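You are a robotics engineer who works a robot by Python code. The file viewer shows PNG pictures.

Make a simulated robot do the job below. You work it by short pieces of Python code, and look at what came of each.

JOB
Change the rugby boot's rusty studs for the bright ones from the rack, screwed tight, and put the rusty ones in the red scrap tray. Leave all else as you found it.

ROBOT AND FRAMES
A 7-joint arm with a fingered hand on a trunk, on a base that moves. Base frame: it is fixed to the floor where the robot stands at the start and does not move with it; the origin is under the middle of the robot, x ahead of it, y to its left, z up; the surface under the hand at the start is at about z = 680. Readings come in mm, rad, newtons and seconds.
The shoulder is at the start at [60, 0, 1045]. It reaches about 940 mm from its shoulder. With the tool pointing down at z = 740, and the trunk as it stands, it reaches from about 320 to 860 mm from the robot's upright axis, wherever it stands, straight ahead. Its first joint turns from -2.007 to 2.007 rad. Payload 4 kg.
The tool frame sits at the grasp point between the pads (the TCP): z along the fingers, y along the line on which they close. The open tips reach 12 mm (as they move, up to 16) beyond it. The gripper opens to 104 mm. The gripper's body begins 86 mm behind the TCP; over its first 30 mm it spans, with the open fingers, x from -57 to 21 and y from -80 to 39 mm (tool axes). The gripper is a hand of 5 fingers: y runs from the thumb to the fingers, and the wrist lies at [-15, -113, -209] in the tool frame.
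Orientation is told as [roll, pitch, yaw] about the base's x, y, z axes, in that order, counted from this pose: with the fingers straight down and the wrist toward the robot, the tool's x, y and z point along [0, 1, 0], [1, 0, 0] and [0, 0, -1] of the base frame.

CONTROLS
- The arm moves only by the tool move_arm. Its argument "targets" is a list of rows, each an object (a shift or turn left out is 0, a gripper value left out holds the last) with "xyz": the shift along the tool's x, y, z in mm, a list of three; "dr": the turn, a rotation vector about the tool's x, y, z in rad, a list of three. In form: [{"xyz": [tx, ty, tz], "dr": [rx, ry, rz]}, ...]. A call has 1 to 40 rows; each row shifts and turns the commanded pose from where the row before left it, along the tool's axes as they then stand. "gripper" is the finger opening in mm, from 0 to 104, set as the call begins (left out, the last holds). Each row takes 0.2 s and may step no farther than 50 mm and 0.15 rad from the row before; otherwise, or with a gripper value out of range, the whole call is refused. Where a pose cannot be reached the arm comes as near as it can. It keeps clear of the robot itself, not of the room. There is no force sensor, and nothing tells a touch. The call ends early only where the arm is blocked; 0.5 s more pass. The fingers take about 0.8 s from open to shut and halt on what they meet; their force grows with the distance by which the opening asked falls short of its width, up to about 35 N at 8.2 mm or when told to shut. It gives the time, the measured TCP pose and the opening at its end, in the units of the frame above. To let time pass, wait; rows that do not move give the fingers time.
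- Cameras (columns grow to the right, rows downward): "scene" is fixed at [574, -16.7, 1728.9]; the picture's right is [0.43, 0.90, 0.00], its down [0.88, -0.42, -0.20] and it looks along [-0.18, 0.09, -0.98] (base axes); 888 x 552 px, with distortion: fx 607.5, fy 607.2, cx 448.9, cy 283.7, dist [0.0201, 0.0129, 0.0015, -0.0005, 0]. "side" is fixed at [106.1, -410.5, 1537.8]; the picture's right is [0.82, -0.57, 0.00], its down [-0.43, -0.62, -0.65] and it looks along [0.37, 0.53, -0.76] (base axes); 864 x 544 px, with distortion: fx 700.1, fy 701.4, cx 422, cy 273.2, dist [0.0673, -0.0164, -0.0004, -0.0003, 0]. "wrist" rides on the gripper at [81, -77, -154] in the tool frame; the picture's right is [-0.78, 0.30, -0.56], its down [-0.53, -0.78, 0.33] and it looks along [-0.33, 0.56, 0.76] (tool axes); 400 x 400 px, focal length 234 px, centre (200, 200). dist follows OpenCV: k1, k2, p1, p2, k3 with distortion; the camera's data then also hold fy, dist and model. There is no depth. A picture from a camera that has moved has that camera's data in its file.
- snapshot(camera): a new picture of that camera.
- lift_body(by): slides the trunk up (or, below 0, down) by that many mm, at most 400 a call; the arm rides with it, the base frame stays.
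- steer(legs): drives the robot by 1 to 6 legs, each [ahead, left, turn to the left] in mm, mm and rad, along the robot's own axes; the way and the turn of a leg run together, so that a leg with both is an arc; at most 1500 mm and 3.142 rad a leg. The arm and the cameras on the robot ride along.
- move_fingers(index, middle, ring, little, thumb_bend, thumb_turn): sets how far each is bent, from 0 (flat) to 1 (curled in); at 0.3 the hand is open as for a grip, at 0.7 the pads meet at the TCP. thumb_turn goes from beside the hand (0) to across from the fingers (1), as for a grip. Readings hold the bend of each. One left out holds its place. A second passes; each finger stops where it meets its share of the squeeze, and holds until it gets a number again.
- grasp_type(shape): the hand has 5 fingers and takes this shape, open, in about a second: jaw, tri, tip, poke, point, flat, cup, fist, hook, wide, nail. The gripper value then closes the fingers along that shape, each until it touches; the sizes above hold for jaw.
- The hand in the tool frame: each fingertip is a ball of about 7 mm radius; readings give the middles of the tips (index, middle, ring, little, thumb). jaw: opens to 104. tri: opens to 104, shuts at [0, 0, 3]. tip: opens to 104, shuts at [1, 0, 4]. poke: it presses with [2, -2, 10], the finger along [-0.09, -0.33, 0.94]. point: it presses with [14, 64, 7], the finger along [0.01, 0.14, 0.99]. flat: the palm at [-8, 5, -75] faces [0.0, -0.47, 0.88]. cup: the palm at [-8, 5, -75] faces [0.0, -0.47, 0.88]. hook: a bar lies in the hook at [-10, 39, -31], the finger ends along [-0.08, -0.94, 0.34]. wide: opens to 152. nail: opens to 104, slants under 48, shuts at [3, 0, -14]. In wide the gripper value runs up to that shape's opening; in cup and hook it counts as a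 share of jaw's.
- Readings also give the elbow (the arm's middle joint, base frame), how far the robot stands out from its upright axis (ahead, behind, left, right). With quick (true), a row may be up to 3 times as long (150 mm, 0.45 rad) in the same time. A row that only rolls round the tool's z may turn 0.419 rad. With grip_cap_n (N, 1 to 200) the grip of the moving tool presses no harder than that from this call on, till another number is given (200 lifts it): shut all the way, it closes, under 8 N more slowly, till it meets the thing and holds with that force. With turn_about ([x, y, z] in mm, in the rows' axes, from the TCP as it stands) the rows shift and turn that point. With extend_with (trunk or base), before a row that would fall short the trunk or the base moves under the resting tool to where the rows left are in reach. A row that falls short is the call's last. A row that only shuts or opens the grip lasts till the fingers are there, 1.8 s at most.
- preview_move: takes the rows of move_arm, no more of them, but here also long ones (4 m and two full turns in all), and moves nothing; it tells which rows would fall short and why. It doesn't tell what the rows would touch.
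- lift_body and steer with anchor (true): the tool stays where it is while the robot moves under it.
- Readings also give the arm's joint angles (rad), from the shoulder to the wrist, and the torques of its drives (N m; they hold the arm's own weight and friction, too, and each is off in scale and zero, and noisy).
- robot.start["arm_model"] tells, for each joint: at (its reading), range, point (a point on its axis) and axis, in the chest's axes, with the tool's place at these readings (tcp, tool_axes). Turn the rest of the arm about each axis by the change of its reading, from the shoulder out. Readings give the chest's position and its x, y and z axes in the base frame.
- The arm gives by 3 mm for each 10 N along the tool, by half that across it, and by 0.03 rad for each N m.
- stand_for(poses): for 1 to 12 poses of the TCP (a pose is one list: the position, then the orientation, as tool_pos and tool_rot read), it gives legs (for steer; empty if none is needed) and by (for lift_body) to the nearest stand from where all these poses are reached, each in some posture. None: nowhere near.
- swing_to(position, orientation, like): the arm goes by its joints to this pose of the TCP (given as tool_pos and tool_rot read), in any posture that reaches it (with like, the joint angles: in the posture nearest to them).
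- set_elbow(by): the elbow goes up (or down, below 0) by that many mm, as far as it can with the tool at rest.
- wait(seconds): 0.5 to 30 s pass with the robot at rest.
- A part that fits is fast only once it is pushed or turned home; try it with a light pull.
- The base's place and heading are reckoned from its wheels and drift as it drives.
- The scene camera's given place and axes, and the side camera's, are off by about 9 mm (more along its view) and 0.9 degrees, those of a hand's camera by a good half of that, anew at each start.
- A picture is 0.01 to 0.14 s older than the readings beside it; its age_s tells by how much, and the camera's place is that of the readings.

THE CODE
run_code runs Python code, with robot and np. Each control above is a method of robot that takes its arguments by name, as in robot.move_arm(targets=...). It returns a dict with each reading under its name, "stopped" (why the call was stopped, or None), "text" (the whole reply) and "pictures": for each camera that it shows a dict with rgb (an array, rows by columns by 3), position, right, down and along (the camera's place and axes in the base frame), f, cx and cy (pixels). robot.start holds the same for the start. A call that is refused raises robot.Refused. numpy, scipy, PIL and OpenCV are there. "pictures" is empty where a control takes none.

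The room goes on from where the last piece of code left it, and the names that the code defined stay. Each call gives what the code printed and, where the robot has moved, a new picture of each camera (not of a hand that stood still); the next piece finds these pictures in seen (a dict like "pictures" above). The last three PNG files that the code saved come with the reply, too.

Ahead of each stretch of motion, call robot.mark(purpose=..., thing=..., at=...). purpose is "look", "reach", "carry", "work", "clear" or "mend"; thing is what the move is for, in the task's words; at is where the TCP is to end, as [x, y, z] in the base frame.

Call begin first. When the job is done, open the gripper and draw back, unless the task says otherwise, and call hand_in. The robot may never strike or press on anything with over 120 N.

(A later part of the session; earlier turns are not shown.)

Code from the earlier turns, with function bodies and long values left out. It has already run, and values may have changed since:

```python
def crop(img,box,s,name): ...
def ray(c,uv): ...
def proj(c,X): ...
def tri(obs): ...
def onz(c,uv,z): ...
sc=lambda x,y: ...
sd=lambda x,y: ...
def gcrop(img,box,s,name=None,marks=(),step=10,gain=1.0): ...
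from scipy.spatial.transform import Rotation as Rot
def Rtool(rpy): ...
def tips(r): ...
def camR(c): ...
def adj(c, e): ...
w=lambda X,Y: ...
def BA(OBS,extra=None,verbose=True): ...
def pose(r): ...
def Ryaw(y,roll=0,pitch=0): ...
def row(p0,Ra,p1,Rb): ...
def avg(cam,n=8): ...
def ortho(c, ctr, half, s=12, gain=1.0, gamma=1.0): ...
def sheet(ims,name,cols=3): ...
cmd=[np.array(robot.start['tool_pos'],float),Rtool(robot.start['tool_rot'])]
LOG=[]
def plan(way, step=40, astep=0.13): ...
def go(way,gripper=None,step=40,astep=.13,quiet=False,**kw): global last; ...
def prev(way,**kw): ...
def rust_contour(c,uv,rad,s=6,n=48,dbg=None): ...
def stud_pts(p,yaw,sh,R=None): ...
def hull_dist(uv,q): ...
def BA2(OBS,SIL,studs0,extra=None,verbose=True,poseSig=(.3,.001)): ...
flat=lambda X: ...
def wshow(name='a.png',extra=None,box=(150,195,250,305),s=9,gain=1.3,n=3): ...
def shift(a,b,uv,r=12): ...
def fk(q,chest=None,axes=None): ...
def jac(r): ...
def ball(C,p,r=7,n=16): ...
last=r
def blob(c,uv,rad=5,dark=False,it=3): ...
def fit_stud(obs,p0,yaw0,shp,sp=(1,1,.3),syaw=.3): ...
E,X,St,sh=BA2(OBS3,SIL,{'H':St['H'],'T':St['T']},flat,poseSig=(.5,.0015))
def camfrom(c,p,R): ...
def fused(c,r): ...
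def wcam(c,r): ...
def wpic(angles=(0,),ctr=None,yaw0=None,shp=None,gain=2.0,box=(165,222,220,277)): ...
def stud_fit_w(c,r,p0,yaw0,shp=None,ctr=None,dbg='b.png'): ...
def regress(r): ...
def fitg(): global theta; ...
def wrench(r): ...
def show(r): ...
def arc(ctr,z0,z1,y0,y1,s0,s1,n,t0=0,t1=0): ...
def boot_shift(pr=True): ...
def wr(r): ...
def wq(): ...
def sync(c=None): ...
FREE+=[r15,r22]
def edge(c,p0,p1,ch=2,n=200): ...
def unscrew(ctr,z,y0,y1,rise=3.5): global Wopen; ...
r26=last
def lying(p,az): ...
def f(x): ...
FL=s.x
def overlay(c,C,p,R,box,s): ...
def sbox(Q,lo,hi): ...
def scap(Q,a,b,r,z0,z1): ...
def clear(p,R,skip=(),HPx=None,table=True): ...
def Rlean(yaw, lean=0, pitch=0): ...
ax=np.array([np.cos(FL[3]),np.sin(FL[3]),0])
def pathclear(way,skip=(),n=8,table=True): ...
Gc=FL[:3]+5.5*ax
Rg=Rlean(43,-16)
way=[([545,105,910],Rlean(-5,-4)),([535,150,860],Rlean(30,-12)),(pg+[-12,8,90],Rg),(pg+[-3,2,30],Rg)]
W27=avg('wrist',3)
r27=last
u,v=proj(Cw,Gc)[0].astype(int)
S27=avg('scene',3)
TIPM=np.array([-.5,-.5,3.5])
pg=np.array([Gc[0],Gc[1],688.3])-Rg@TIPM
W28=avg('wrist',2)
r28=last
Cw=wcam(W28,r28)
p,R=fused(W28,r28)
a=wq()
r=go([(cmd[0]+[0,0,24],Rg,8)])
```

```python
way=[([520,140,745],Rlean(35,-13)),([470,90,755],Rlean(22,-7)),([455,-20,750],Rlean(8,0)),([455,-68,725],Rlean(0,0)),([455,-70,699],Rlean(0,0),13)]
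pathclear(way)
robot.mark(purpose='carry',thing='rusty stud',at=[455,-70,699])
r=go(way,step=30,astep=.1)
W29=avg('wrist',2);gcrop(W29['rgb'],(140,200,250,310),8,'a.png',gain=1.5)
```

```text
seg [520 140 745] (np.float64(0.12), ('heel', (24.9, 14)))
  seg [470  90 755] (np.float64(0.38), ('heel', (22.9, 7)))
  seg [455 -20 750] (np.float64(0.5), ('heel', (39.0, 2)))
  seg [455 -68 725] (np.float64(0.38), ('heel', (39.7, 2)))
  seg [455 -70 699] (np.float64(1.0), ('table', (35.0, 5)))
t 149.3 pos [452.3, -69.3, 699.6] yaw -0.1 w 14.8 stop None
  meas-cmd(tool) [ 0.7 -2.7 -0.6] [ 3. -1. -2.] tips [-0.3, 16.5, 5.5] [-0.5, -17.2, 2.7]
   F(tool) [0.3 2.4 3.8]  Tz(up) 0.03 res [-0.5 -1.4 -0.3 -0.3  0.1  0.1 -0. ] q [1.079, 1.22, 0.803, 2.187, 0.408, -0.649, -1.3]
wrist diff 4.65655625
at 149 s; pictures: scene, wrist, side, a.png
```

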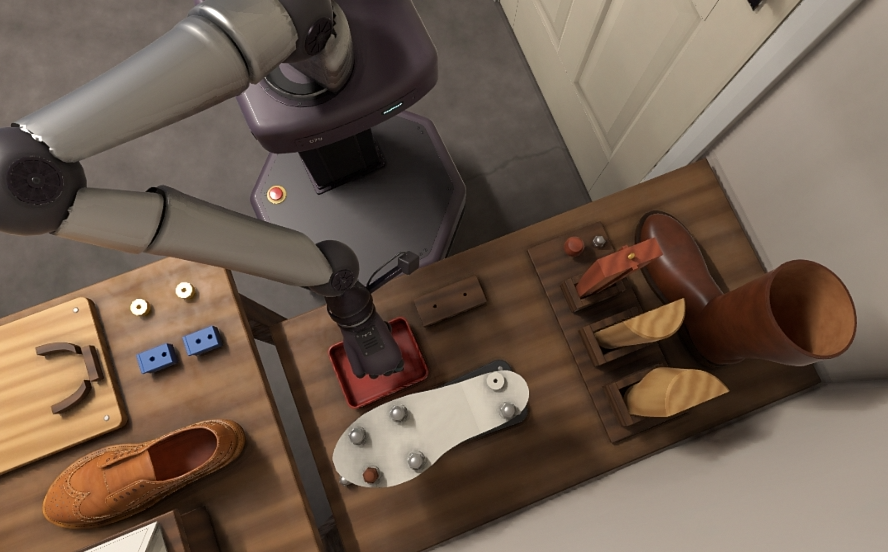

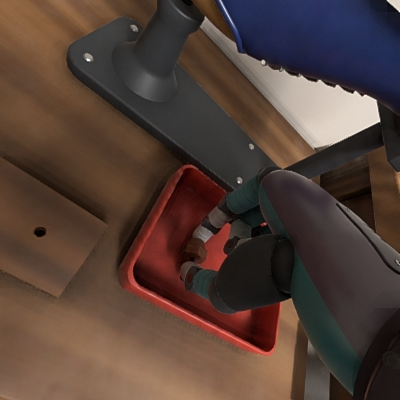

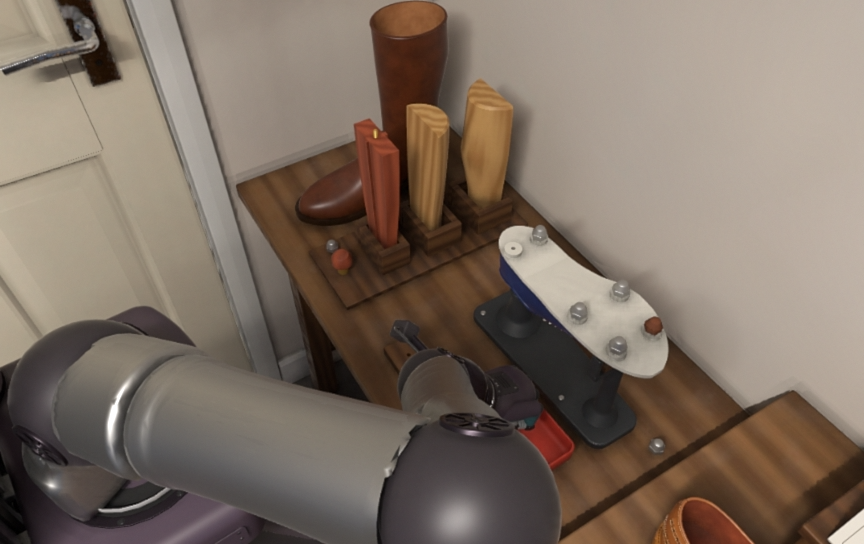

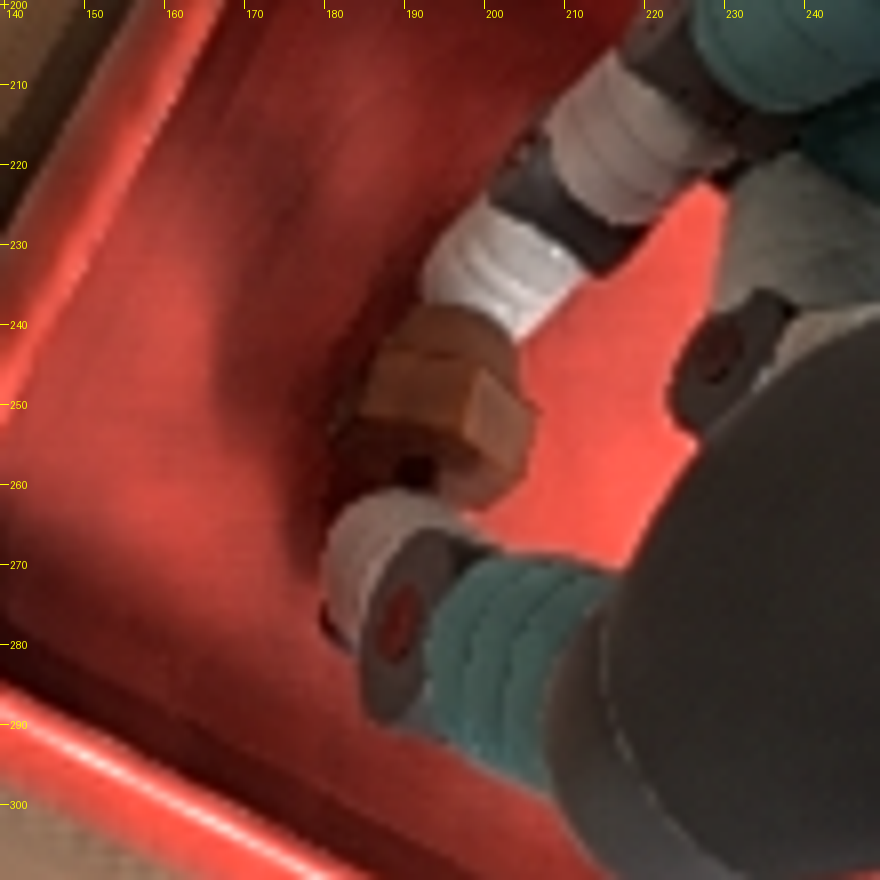

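```python
robot.mark(purpose='clear',thing='rusty stud',at=[448,-80,770])
r=go([(cmd[0]-[0,0,2],cmd[1]),(cmd[0]-[0,0,2],cmd[1]),([452,-72,730],Rlean(0)),([446,-80,775],Rlean(-8))],gripper=32,step=25)
Tc=St['T'][:3].copy()
way=[([470,-100,880],Rlean(-35)),([540,-130,935],Rlean(-68)),([Tc[0],Tc[1],915],Rlean(-95))]
pathclear(way)
rows,p,R=plan(way+[([Tc[0],Tc[1],880],Rlean(-95))]);n0=len(rows)
rr=robot.preview_move(targets=rows+[{'dr':[0,0,-np.radians(15)]}]*13);print(n0,rr['text'][:400])
```

```text
t 151.0 pos [445.1, -80.6, 773.8] yaw -8.3 w 33.8 stop None
  meas-cmd(tool) [-0.73 -0.81  1.2 ] [ 3.7 -2.5 -5.4] tips [-0.2, 23.0, 3.8] [-0.8, -24.2, 3.3]
   F(tool) [0.3 1.  2.1]  Tz(up) 0.02 res [ 0.1 -0.6 -0.4 -0.1 -0.   0.1  0. ] q [1.122, 0.953, 0.918, 2.297, 0.667, -0.632, -1.248]
  seg [ 470 -100  880] (np.float64(0.62), ('toe', (19.9, 2)))
  seg [ 540 -130  935] (np.float64(0.75), ('studs', (17.8, 0)))
  seg [ 608. -149.  915.] (np.float64(0.38), ('studs', (21.3, 0)))
14 every row is in reach
fingertips at the last pose, as now bent (base frame): [[601.0, -129.0, 876.0], [615.0, -154.0, 927.0], [631.0, -154.0, 935.0], [643.0, -153.0, 942.0], [609.0, -175.0, 877.0]]
at 151 s; pictures: scene, wrist, side
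```

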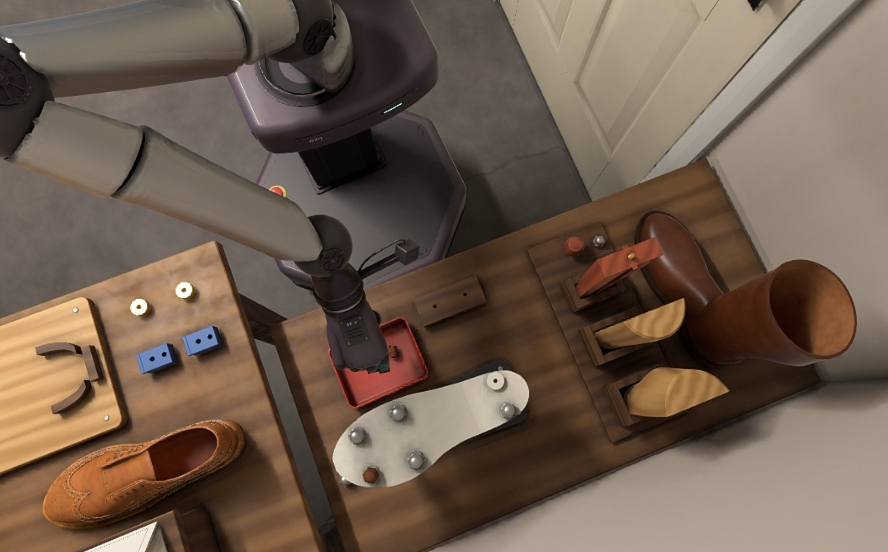

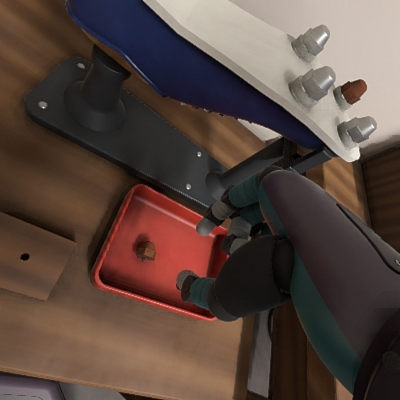

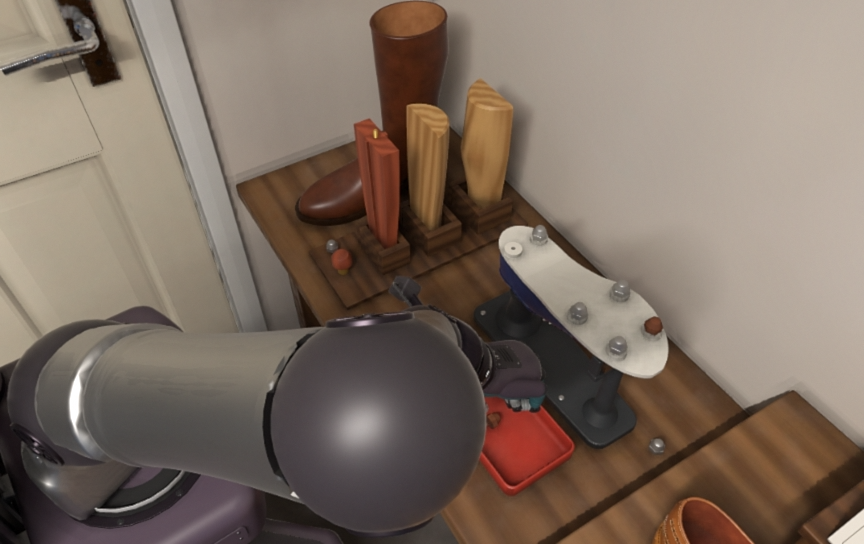

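```python
robot.mark(purpose='reach',thing='rusty toe stud',at=[608.1,-149,880.5])
r=robot.grasp_type(shape='tri');last=r;print(r['fingertips'],r['bend'])
way=[([455,-95,880],Rlean(-33)),([530,-130,940],Rlean(-66)),([Tc[0],Tc[1],912],Rlean(-95))]
r=go(way,gripper=34,step=36,astep=.13);print(r['fingertips'],r['elbow'])
W30=avg('wrist',3);r30=last
x=stud_fit_w(W30,r30,Tc,St['T'][3])
C=wcam(W30,r30);p,R=fused(W30,r30);Tt=p+np.array(r['fingertips'])@R.T
gcrop(W30['rgb'],(145,195,265,305),8,'a.png',proj(C,np.vstack([ball(C,Tt[i]) for i in(0,1,4)])),gain=1.4)
```

```text
[[7.7, 56.5, 3.2], [-9.6, 53.1, 4.2], [-24.6, -6.6, -55.3], [-37.6, -7.8, -62.7], [-0.4, -59.6, 1.7]] [0.32, 0.35, 0.95, 0.96, 0.34, 0.98]
t 155.2 pos [605.2, -150.3, 912.3] yaw -95.5 w 35.0 stop None
  meas-cmd(tool) [-2.8   1.56 -0.3 ] [ 7.4  4.3 -7.9] tips [9.4, 24.4, 3.8] [0.5, -25.7, 2.3]
   F(tool) [0.2 0.  0.5]  Tz(up) -0.03 res [-1.   0.4 -0.8 -0.4 -0.  -0.1 -0. ] q [0.553, 0.908, 0.82, 1.353, 1.89, -1.487, -0.997]
[[9.4, 24.4, 3.8], [-9.0, 24.5, 3.2], [-24.9, -7.3, -56.2], [-35.5, -7.8, -61.7], [0.5, -25.7, 2.3]] [297.6, -144.7, 1261.1]
wrist diff 0.9066729166666667
stud [ 608.96 -148.64  873.27] angle 27.162806992714 cost 15.58203200972265 45 in tool [ 4.07 -2.47 39.17]
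at 155 s; pictures: scene, wrist, side, b.png, a.png
```

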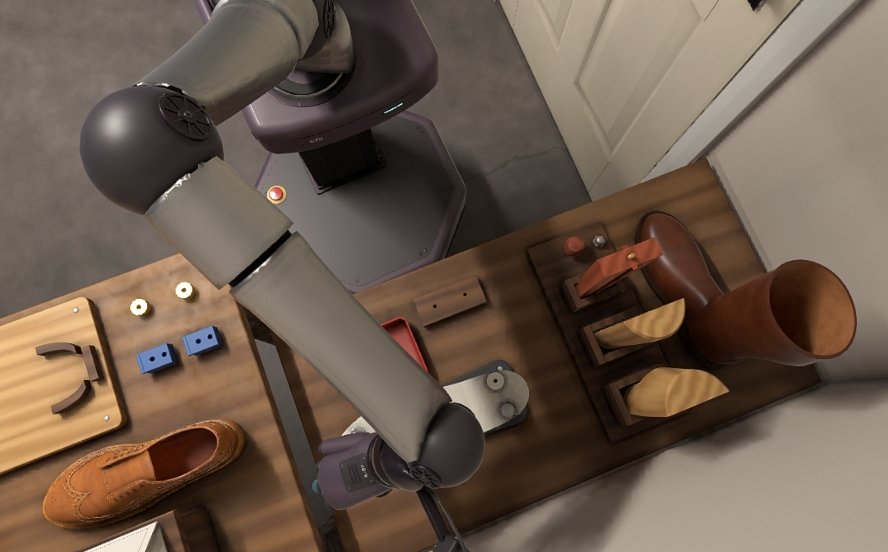

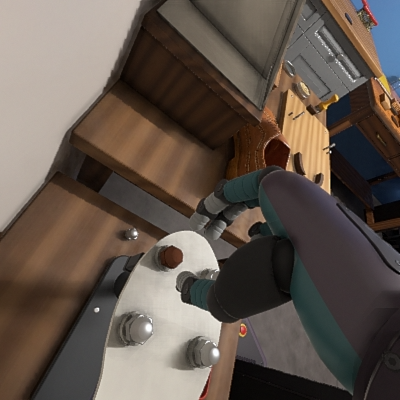

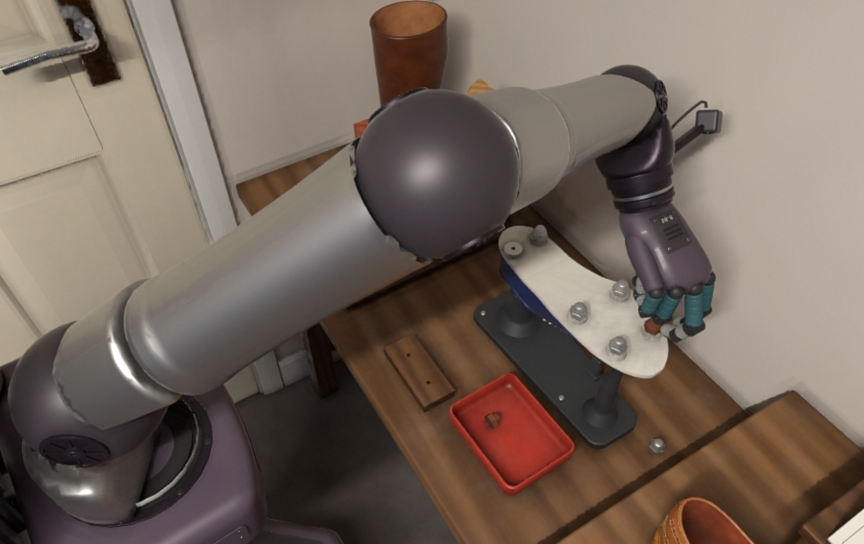

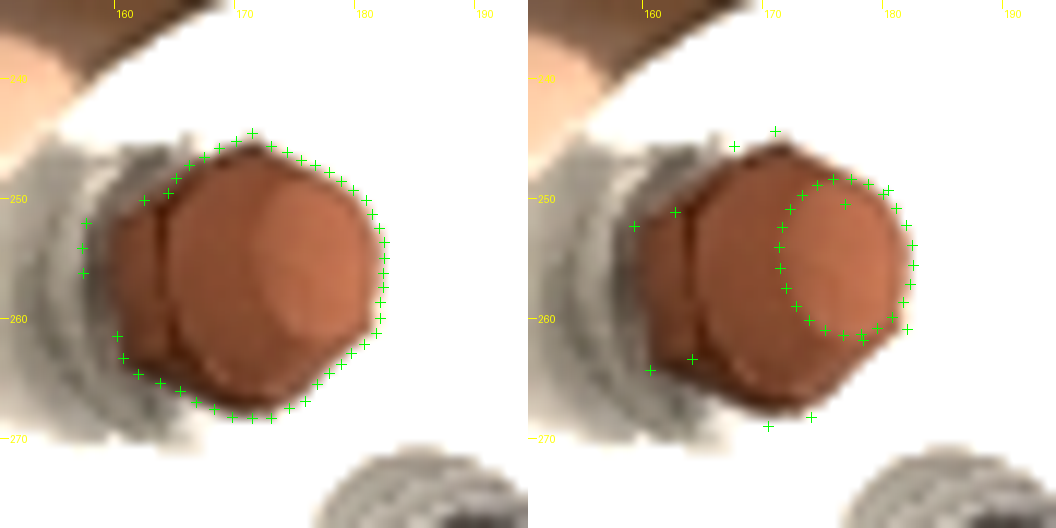

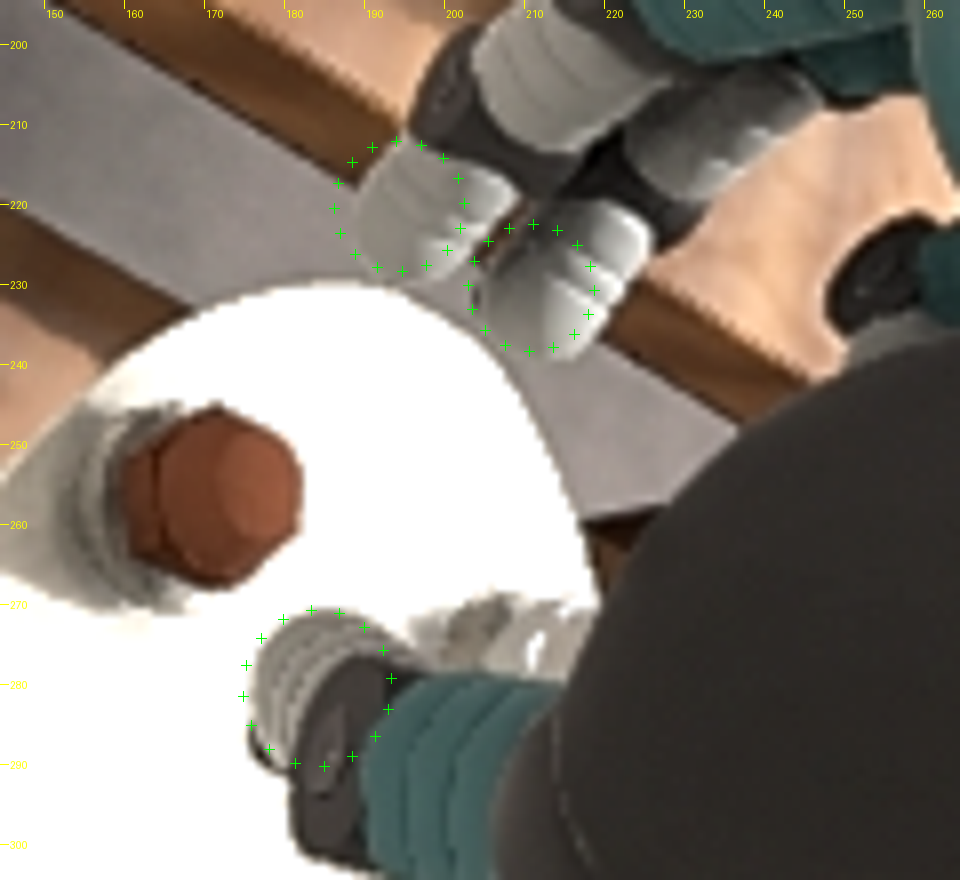

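```python
def sync(c=None,k=1.0,kr=.8):
    c=dict(robot.snapshot(camera='wrist')['pictures']['wrist']) if c is None else c
    p,R=fused(c,last);rv=Rot.from_matrix(R@cmd[1].T).as_rotvec();print('sync',p-cmd[0],np.round(rv*1000,1))
    cmd[0]=cmd[0]+k*(p-cmd[0]);cmd[1]=Rot.from_rotvec(kr*rv).as_matrix()@cmd[1]
    return c
FREE+=[r26,r27,r30,LOG[-2][2],LOG[-3][2],LOG[-4][2]];fitg()
sync(W30)
Tc=np.array([608.7,-148.8,873.3]);Tk=Tc[:2].copy()
r=go([([Tk[0],Tk[1],890],Rlean(-94),12),([Tk[0],Tk[1],880.6],Rlean(-94),5)])
W31=avg('wrist',2);r31=last;x=stud_fit_w(W31,r31,Tc,St['T'][3])
```

```text
rms [0.48 0.47 0.24 0.33 0.06 0.09 0.04]
sync [-3.28 -1.98  0.44] [ 7.   4.7 -7.6]
t 156.6 pos [608.7, -149.3, 880.0] yaw -94.4 w 35.0 stop None
  meas-cmd(tool) [0.04 0.5  0.6 ] [-5.   0.4 -7.4] tips [9.4, 24.4, 3.8] [0.5, -25.7, 2.3]
   F(tool) [ 0.2 -0.5  0.5]  Tz(up) -0.04 res [-0.6  0.4 -0.2 -0.  -0.  -0.   0. ] q [0.531, 0.958, 0.792, 1.367, 1.847, -1.443, -0.953]
wrist diff 6.302360416666667
stud [ 609.1  -148.75  873.17] angle 24.50160653040119 cost 5.573450033992923 39 in tool [ 0.32 -0.47  6.92]
at 157 s; pictures: scene, wrist, side, b.png
```

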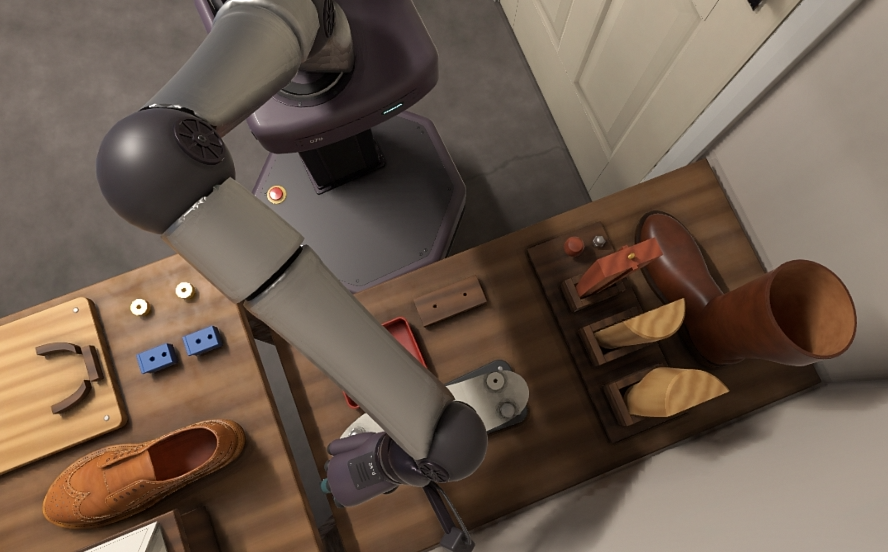

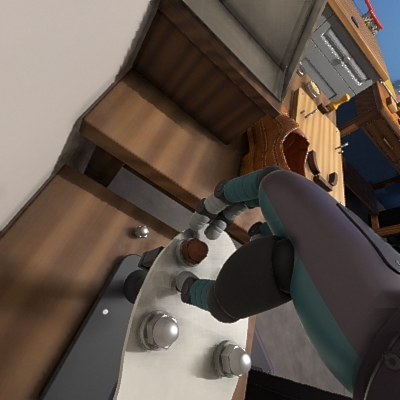

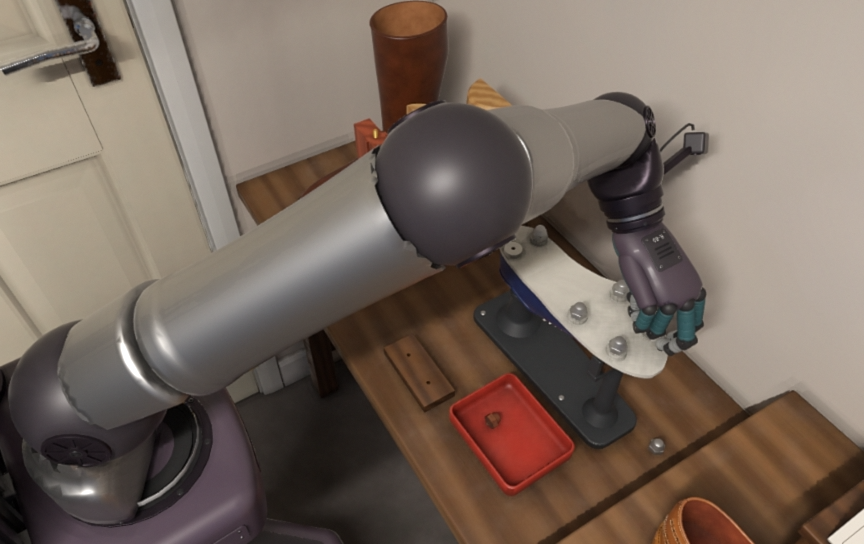

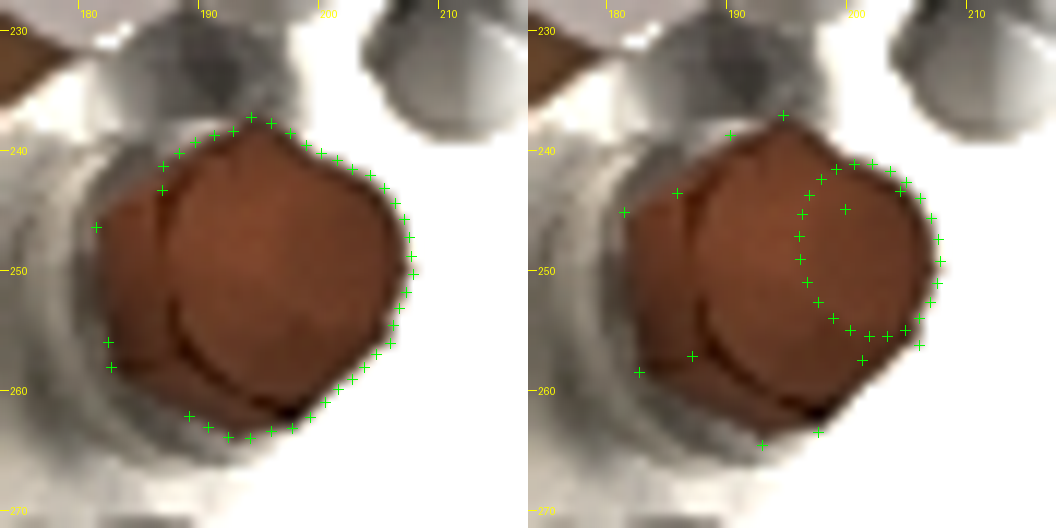

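```python
def wq(box=(165,215,230,280),gain=1.6,s=8):
    global Wl
    Wl=dict(robot.snapshot(camera='wrist')['pictures']['wrist']);return gcrop(Wl['rgb'],box,s,None,gain=gain)
robot.mark(purpose='work',thing='rusty toe stud',at=[608.7,-148.8,880.6])
ims=[]
for cap in(5,18):
    r=go([(cmd[0],cmd[1])]*2,gripper=0,grip_cap_n=cap);print('  mid',r['fingertips'][1],r['bend']);ims.append(wq())
sheet(ims,'a.png')
```

```text
t 158.5 pos [608.8, -149.1, 880.1] yaw -94.4 w 13.2 stop None
  meas-cmd(tool) [0.12 0.29 0.5 ] [-5.   0.4 -7.4] tips [8.4, 13.5, 4.4] [0.1, -15.0, 2.2]
   F(tool) [ 0.4 -1.1  1.5]  Tz(up) 0.03 res [-0.1  0.1 -0.1 -0.1  0.  -0.  -0. ] q [0.531, 0.958, 0.792, 1.367, 1.847, -1.443, -0.953]
  mid [-9.3, 13.0, 3.6] [0.64, 0.66, 0.98, 0.99, 0.64, 1.0]
t 159.3 pos [608.9, -149.3, 880.0] yaw -94.4 w 12.7 stop None
  meas-cmd(tool) [0.24 0.48 0.6 ] [-5.   0.4 -7.4] tips [9.5, 12.7, 4.5] [1.0, -14.5, 2.5]
   F(tool) [-0.7 -1.8  1.2]  Tz(up) -0.01 res [-0.2 -0.2 -0.2  0.2 -0.  -0.   0. ] q [0.531, 0.958, 0.792, 1.367, 1.845, -1.443, -0.953]
  mid [-8.5, 11.8, 2.4] [0.65, 0.66, 1.0, 1.0, 0.65, 1.0]
at 159 s; pictures: scene, wrist, side, a.png
```

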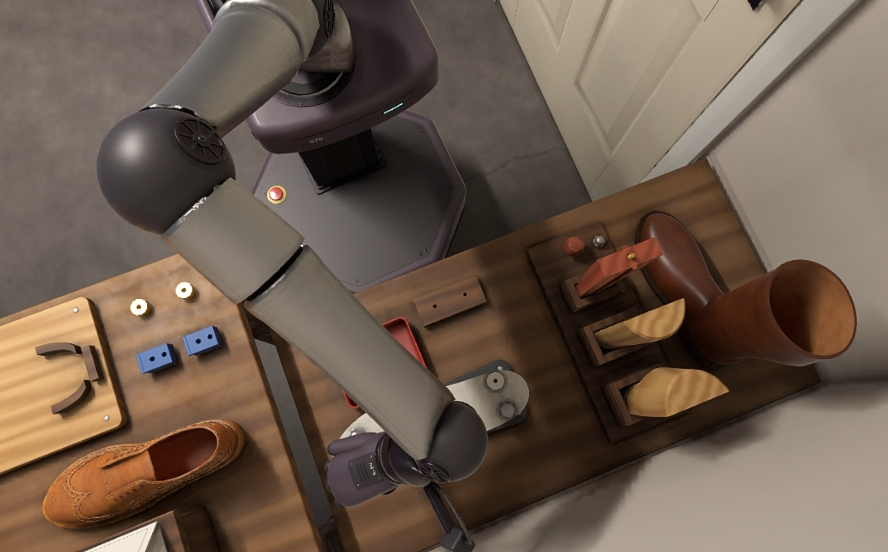

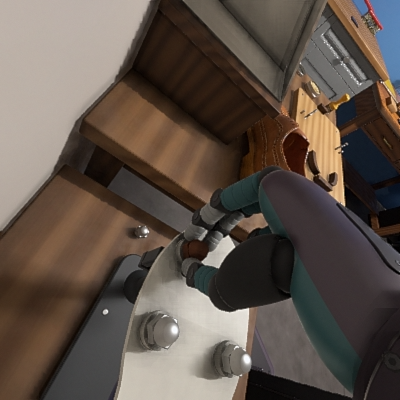

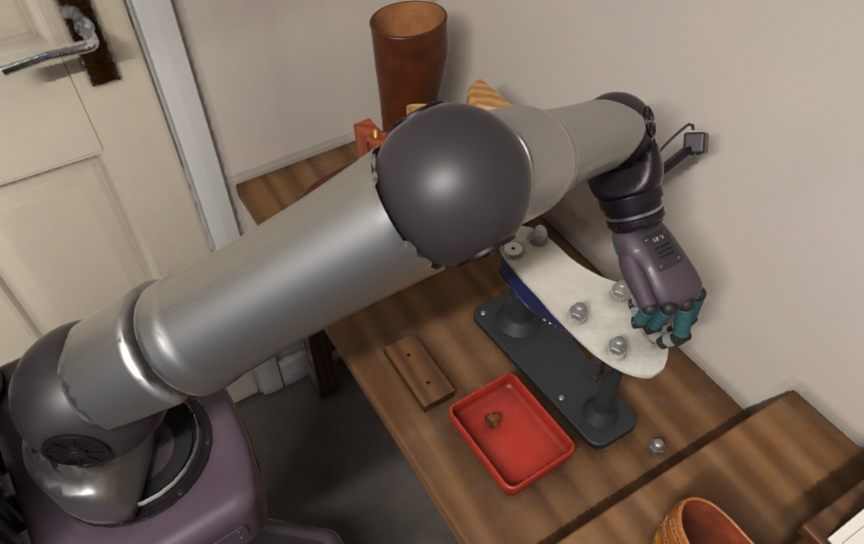

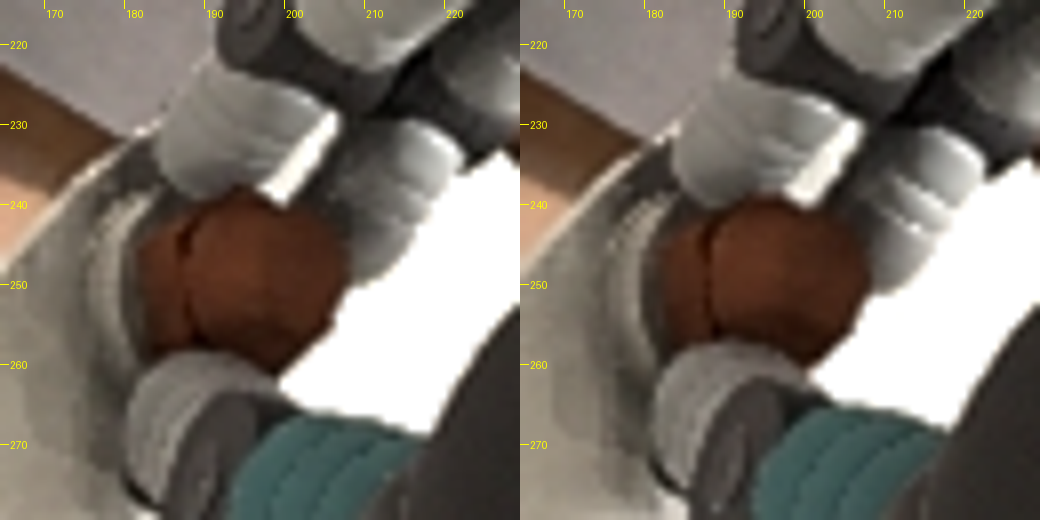

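```python
def tpic(ctr,yaw0,angles,shp=None,gain=1.7):
    global Wl
    c=dict(robot.snapshot(camera='wrist')['pictures']['wrist']);C=wcam(c,last);Wl=c;box=(165,218,225,278)
    ims=[gcrop(c['rgb'],box,8,None,gain=gain)]
    for a in angles: ims.append(gcrop(c['rgb'],box,8,None,proj(C,stud_pts(ctr,np.radians(yaw0+a),sh if shp is None else shp)[:12]),gain=gain))
    sheet(ims,'a.png',4)
r=go(arc(Tk,880.6,880.6,-94,-72,0,0,4));print('  mid',r['fingertips'][1],r['bend'])
tpic(Tc+[.3,0,0],24.7,(0,8,16))
```

```text
t 160.7 pos [609.1, -149.0, 879.8] yaw -72.0 w 12.3 stop None
  meas-cmd(tool) [0.32 0.31 0.8 ] [-6.3  0.   0.6] tips [9.6, 12.2, 3.8] [4.4, -12.7, 2.3]
   F(tool) [ 4.5  0.7 -0.3]  Tz(up) 0.09 res [-0.4  0.3 -0.3 -0.5  0.  -0.  -0. ] q [0.644, 0.899, 0.853, 1.543, 1.695, -1.218, -1.171]
  mid [-9.5, 11.9, 2.7] [0.66, 0.67, 1.0, 1.0, 0.65, 1.0]
at 161 s; pictures: scene, wrist, side, a.png
```

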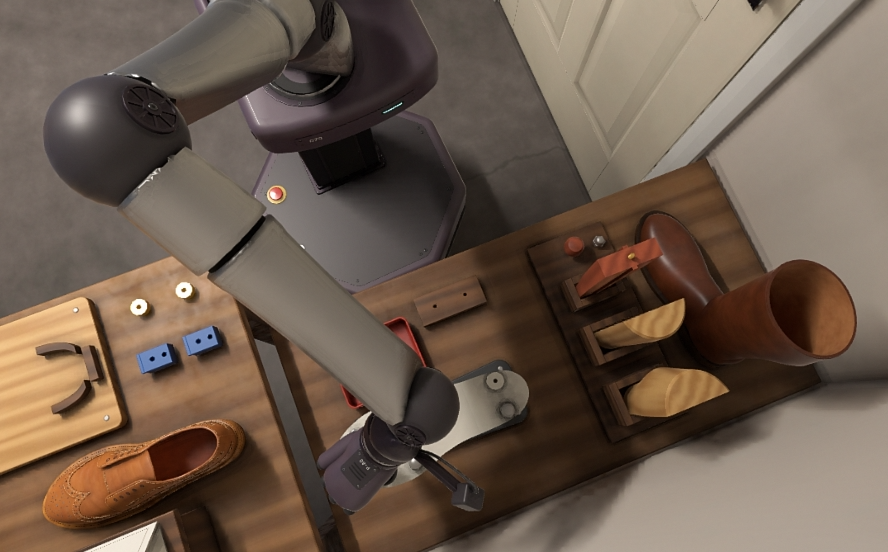

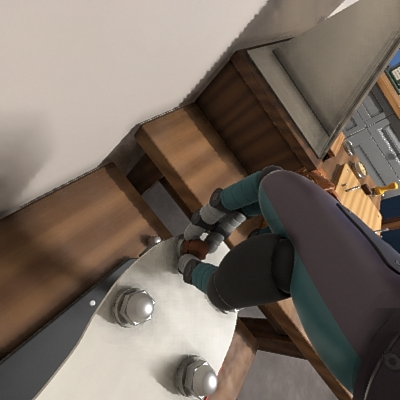

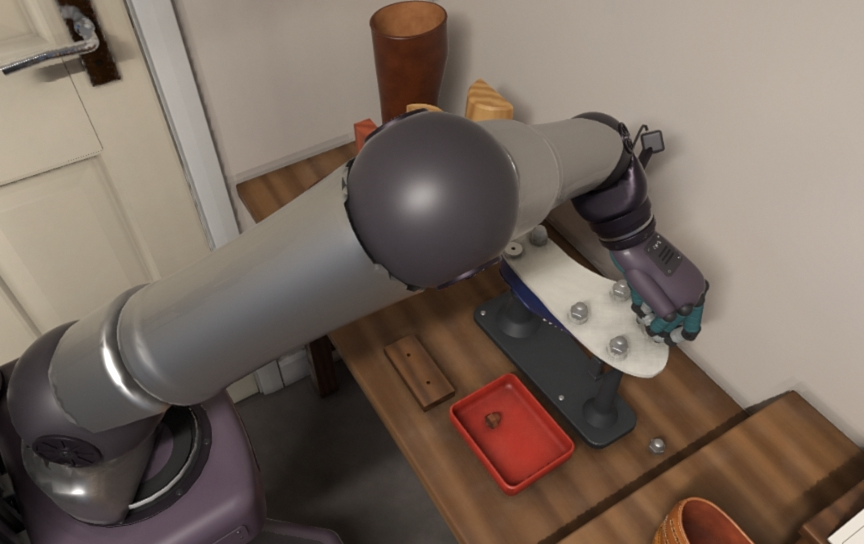

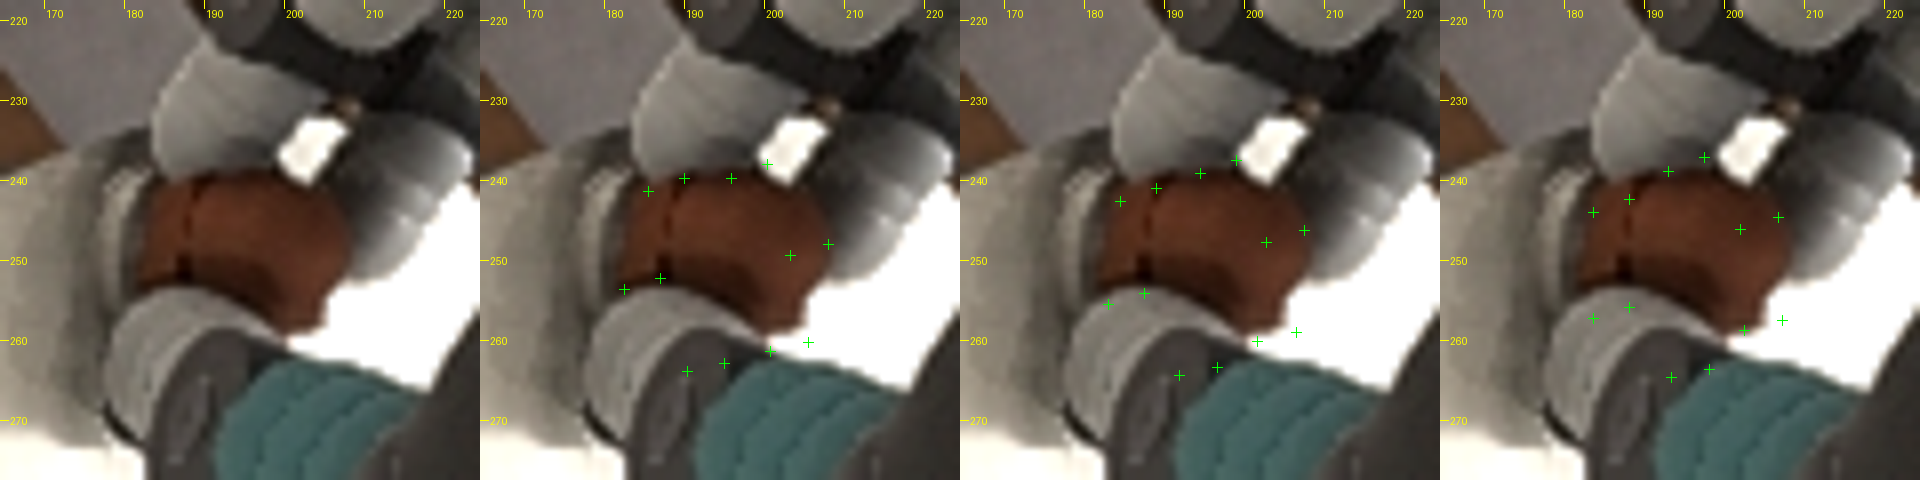

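```python
r=go(arc(Tk,880.6,880.6,-72,-57,0,3,3));print('  mid',r['fingertips'][1],r['bend'])
tpic(Tc+[.8,.3,0],24.7,(0,12,24))
```

```text
t 162.0 pos [609.0, -149.2, 879.1] yaw -57.7 w 11.9 stop None
  meas-cmd(tool) [-2.94  0.52  1.53] [-12.1   4.1 -12.2] tips [9.6, 12.2, 3.8] [5.5, -13.2, 2.4]
   F(tool) [12.9  2.8  2.6]  Tz(up) 0.38 res [-0.  -1.  -0.6  0.2  0.   0.1 -0. ] q [0.719, 0.869, 0.88, 1.625, 1.616, -1.061, -1.332]
  mid [-10.4, 10.7, 2.6] [0.67, 0.67, 1.0, 1.0, 0.65, 0.99]
at 162 s; pictures: scene, wrist, side, a.png
```

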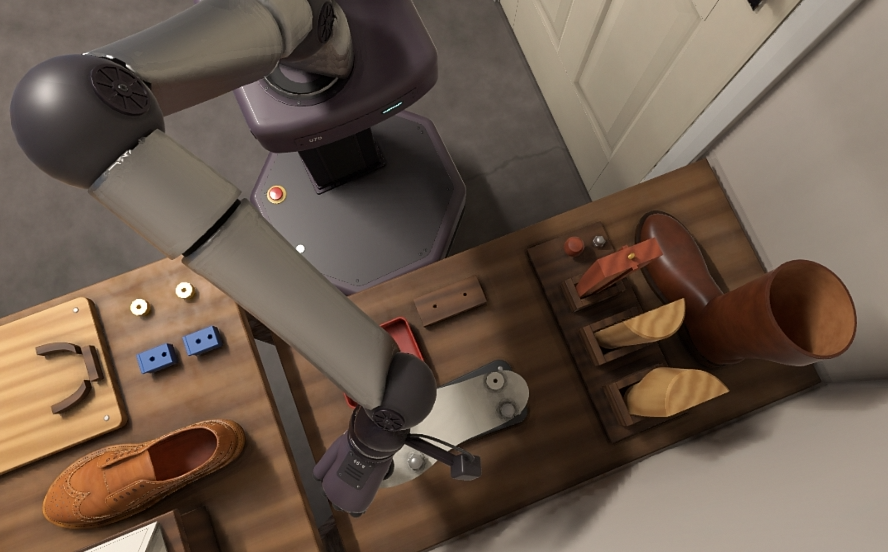

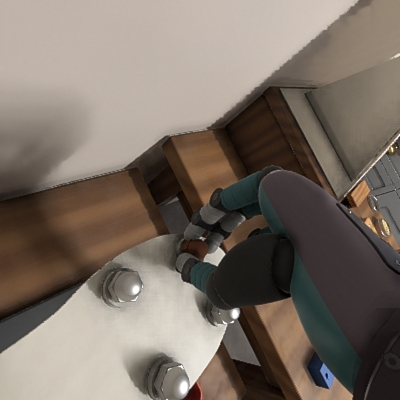

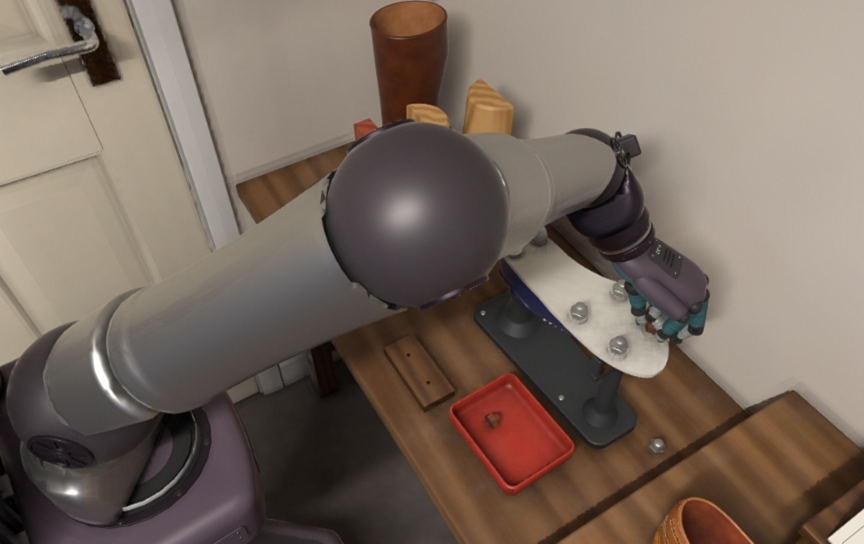

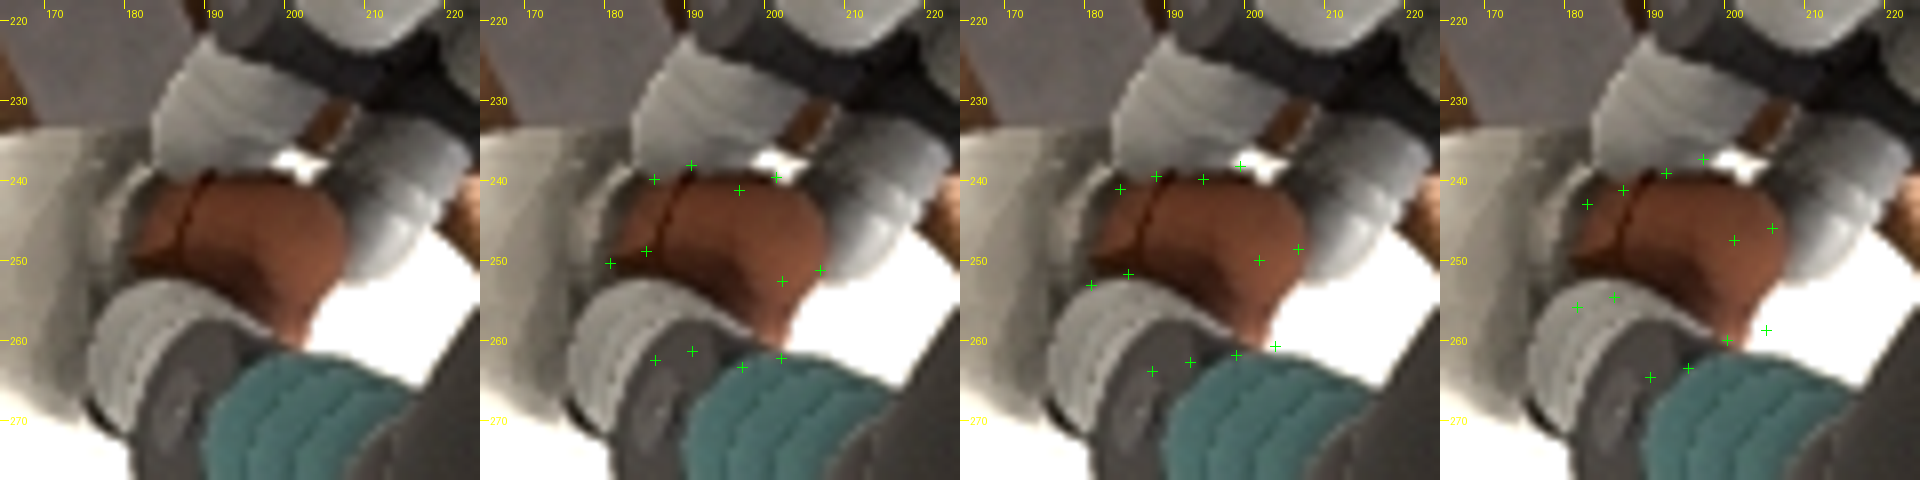

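```python
r=go([(cmd[0],cmd[1])]+arc(Tk,880.6,880.6,-57,-54,3,7,3),gripper=0,grip_cap_n=30);print('  mid',r['fingertips'][1],r['bend'])
tpic(Tc+[.8,.3,0],24.7,(0,12,24))
```

```text
t 163.4 pos [609.8, -142.7, 881.1] yaw -54.7 w 9.0 stop None
  meas-cmd(tool) [-2.58 -4.25 -0.51] [-14.3   4.5 -11.6] tips [9.8, 10.2, 4.4] [6.1, -4.2, -0.4]
   F(tool) [12.6 17.2  6.5]  Tz(up) 0.17 res [ 0.9 -0.9 -0.1 -0.1  0.1  0.1 -0. ] q [0.726, 0.866, 0.888, 1.635, 1.607, -1.033, -1.367]
  mid [-14.1, 16.7, 4.4] [0.68, 0.62, 1.0, 1.0, 0.67, 0.99]
at 163 s; pictures: scene, wrist, side, a.png
```

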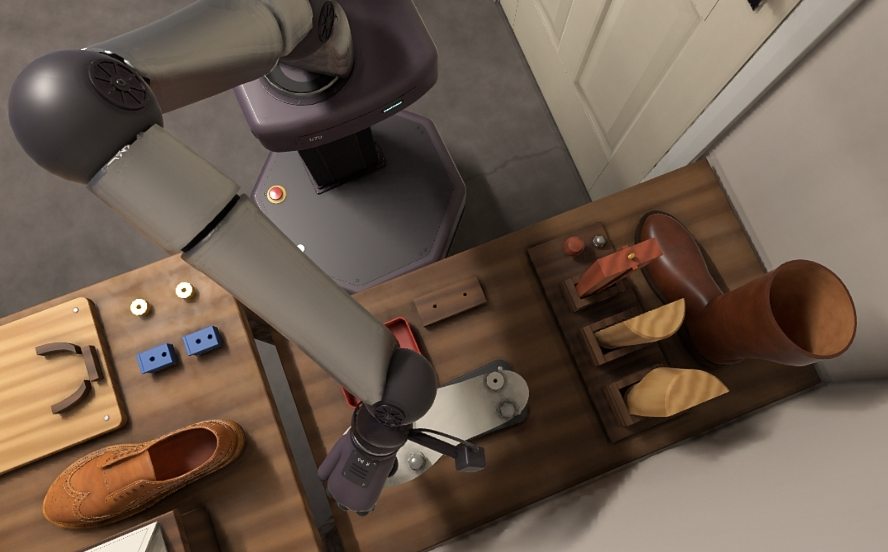

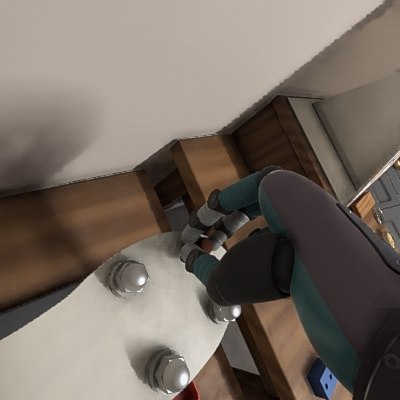

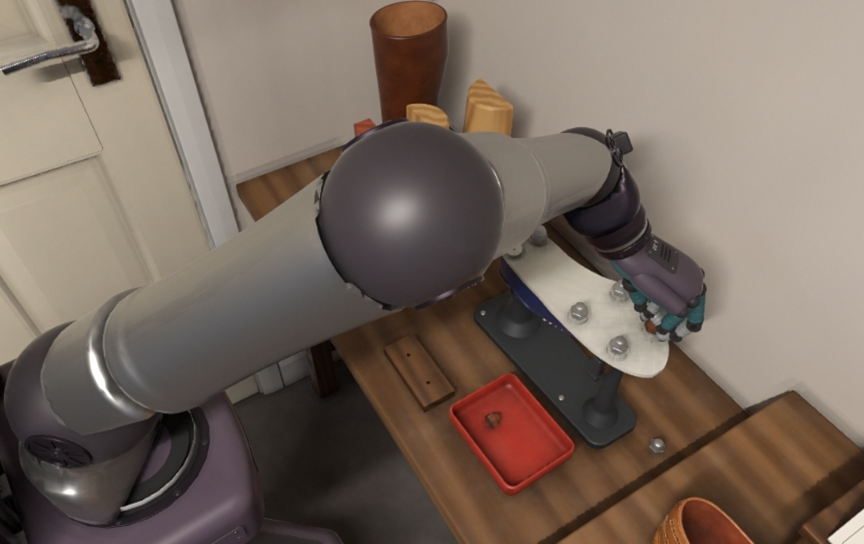

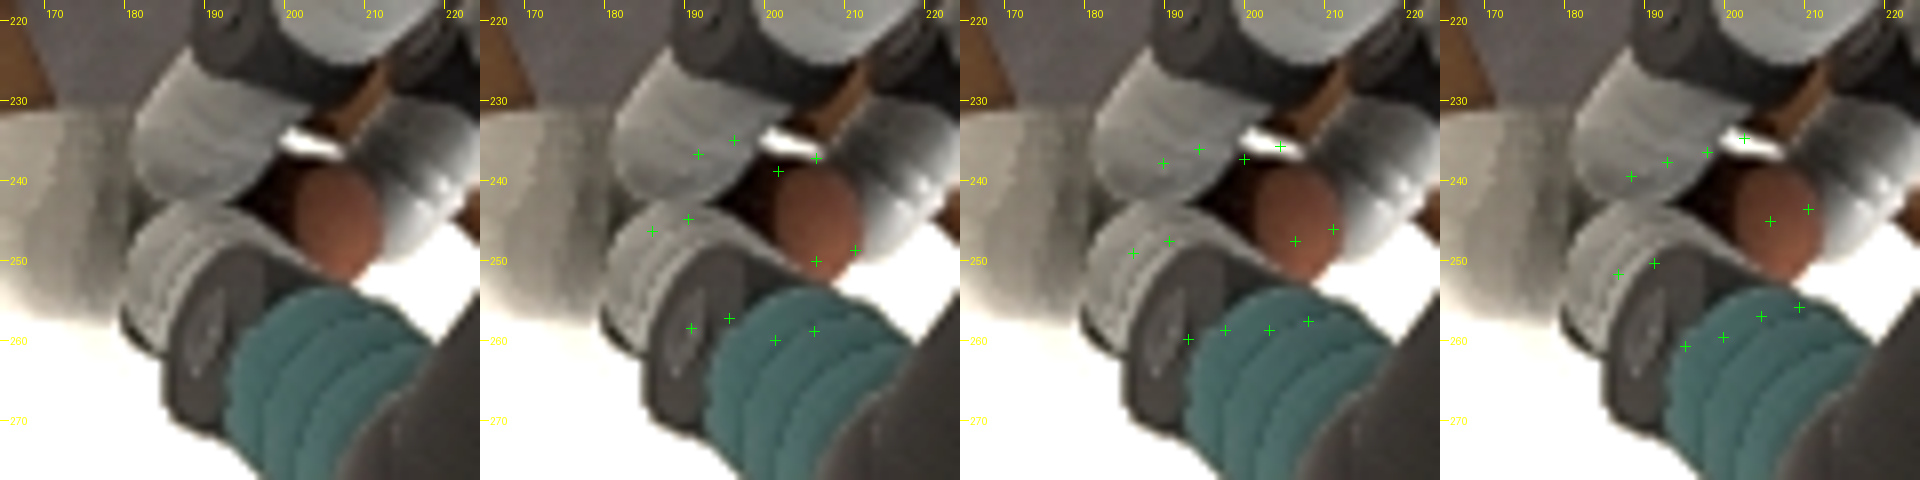

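```python
robot.mark(purpose='mend',thing='rusty toe stud',at=[608.7,-148.8,880.6])
r=go([([Tk[0],Tk[1],880.6],cmd[1],4)]+arc(Tk,880.6,880.6,-54,-88,0,0,4),gripper=34)
W32=avg('wrist',2);r32=last;x=stud_fit_w(W32,r32,Tc,St['T'][3])
```

```text
t 165.2 pos [608.9, -150.1, 880.7] yaw -87.8 w 33.6 stop None
  meas-cmd(tool) [ 0.15  1.31 -0.1 ] [-1.9 -4.1  2.9] tips [8.9, 23.9, 4.3] [0.2, -24.7, 3.8]
   F(tool) [-0.  -0.4  0.4]  Tz(up) -0.07 res [-0.6  0.3 -0.4 -0.4  0.  -0.  -0. ] q [0.564, 0.937, 0.812, 1.424, 1.801, -1.374, -1.012]
wrist diff 15.928183333333333
stud [ 609.67 -149.82  873.18] angle 25.79151960465206 cost 4.632816594495246 39 in tool [-0.19  0.26  7.6 ]
at 165 s; pictures: scene, wrist, side, b.png
```

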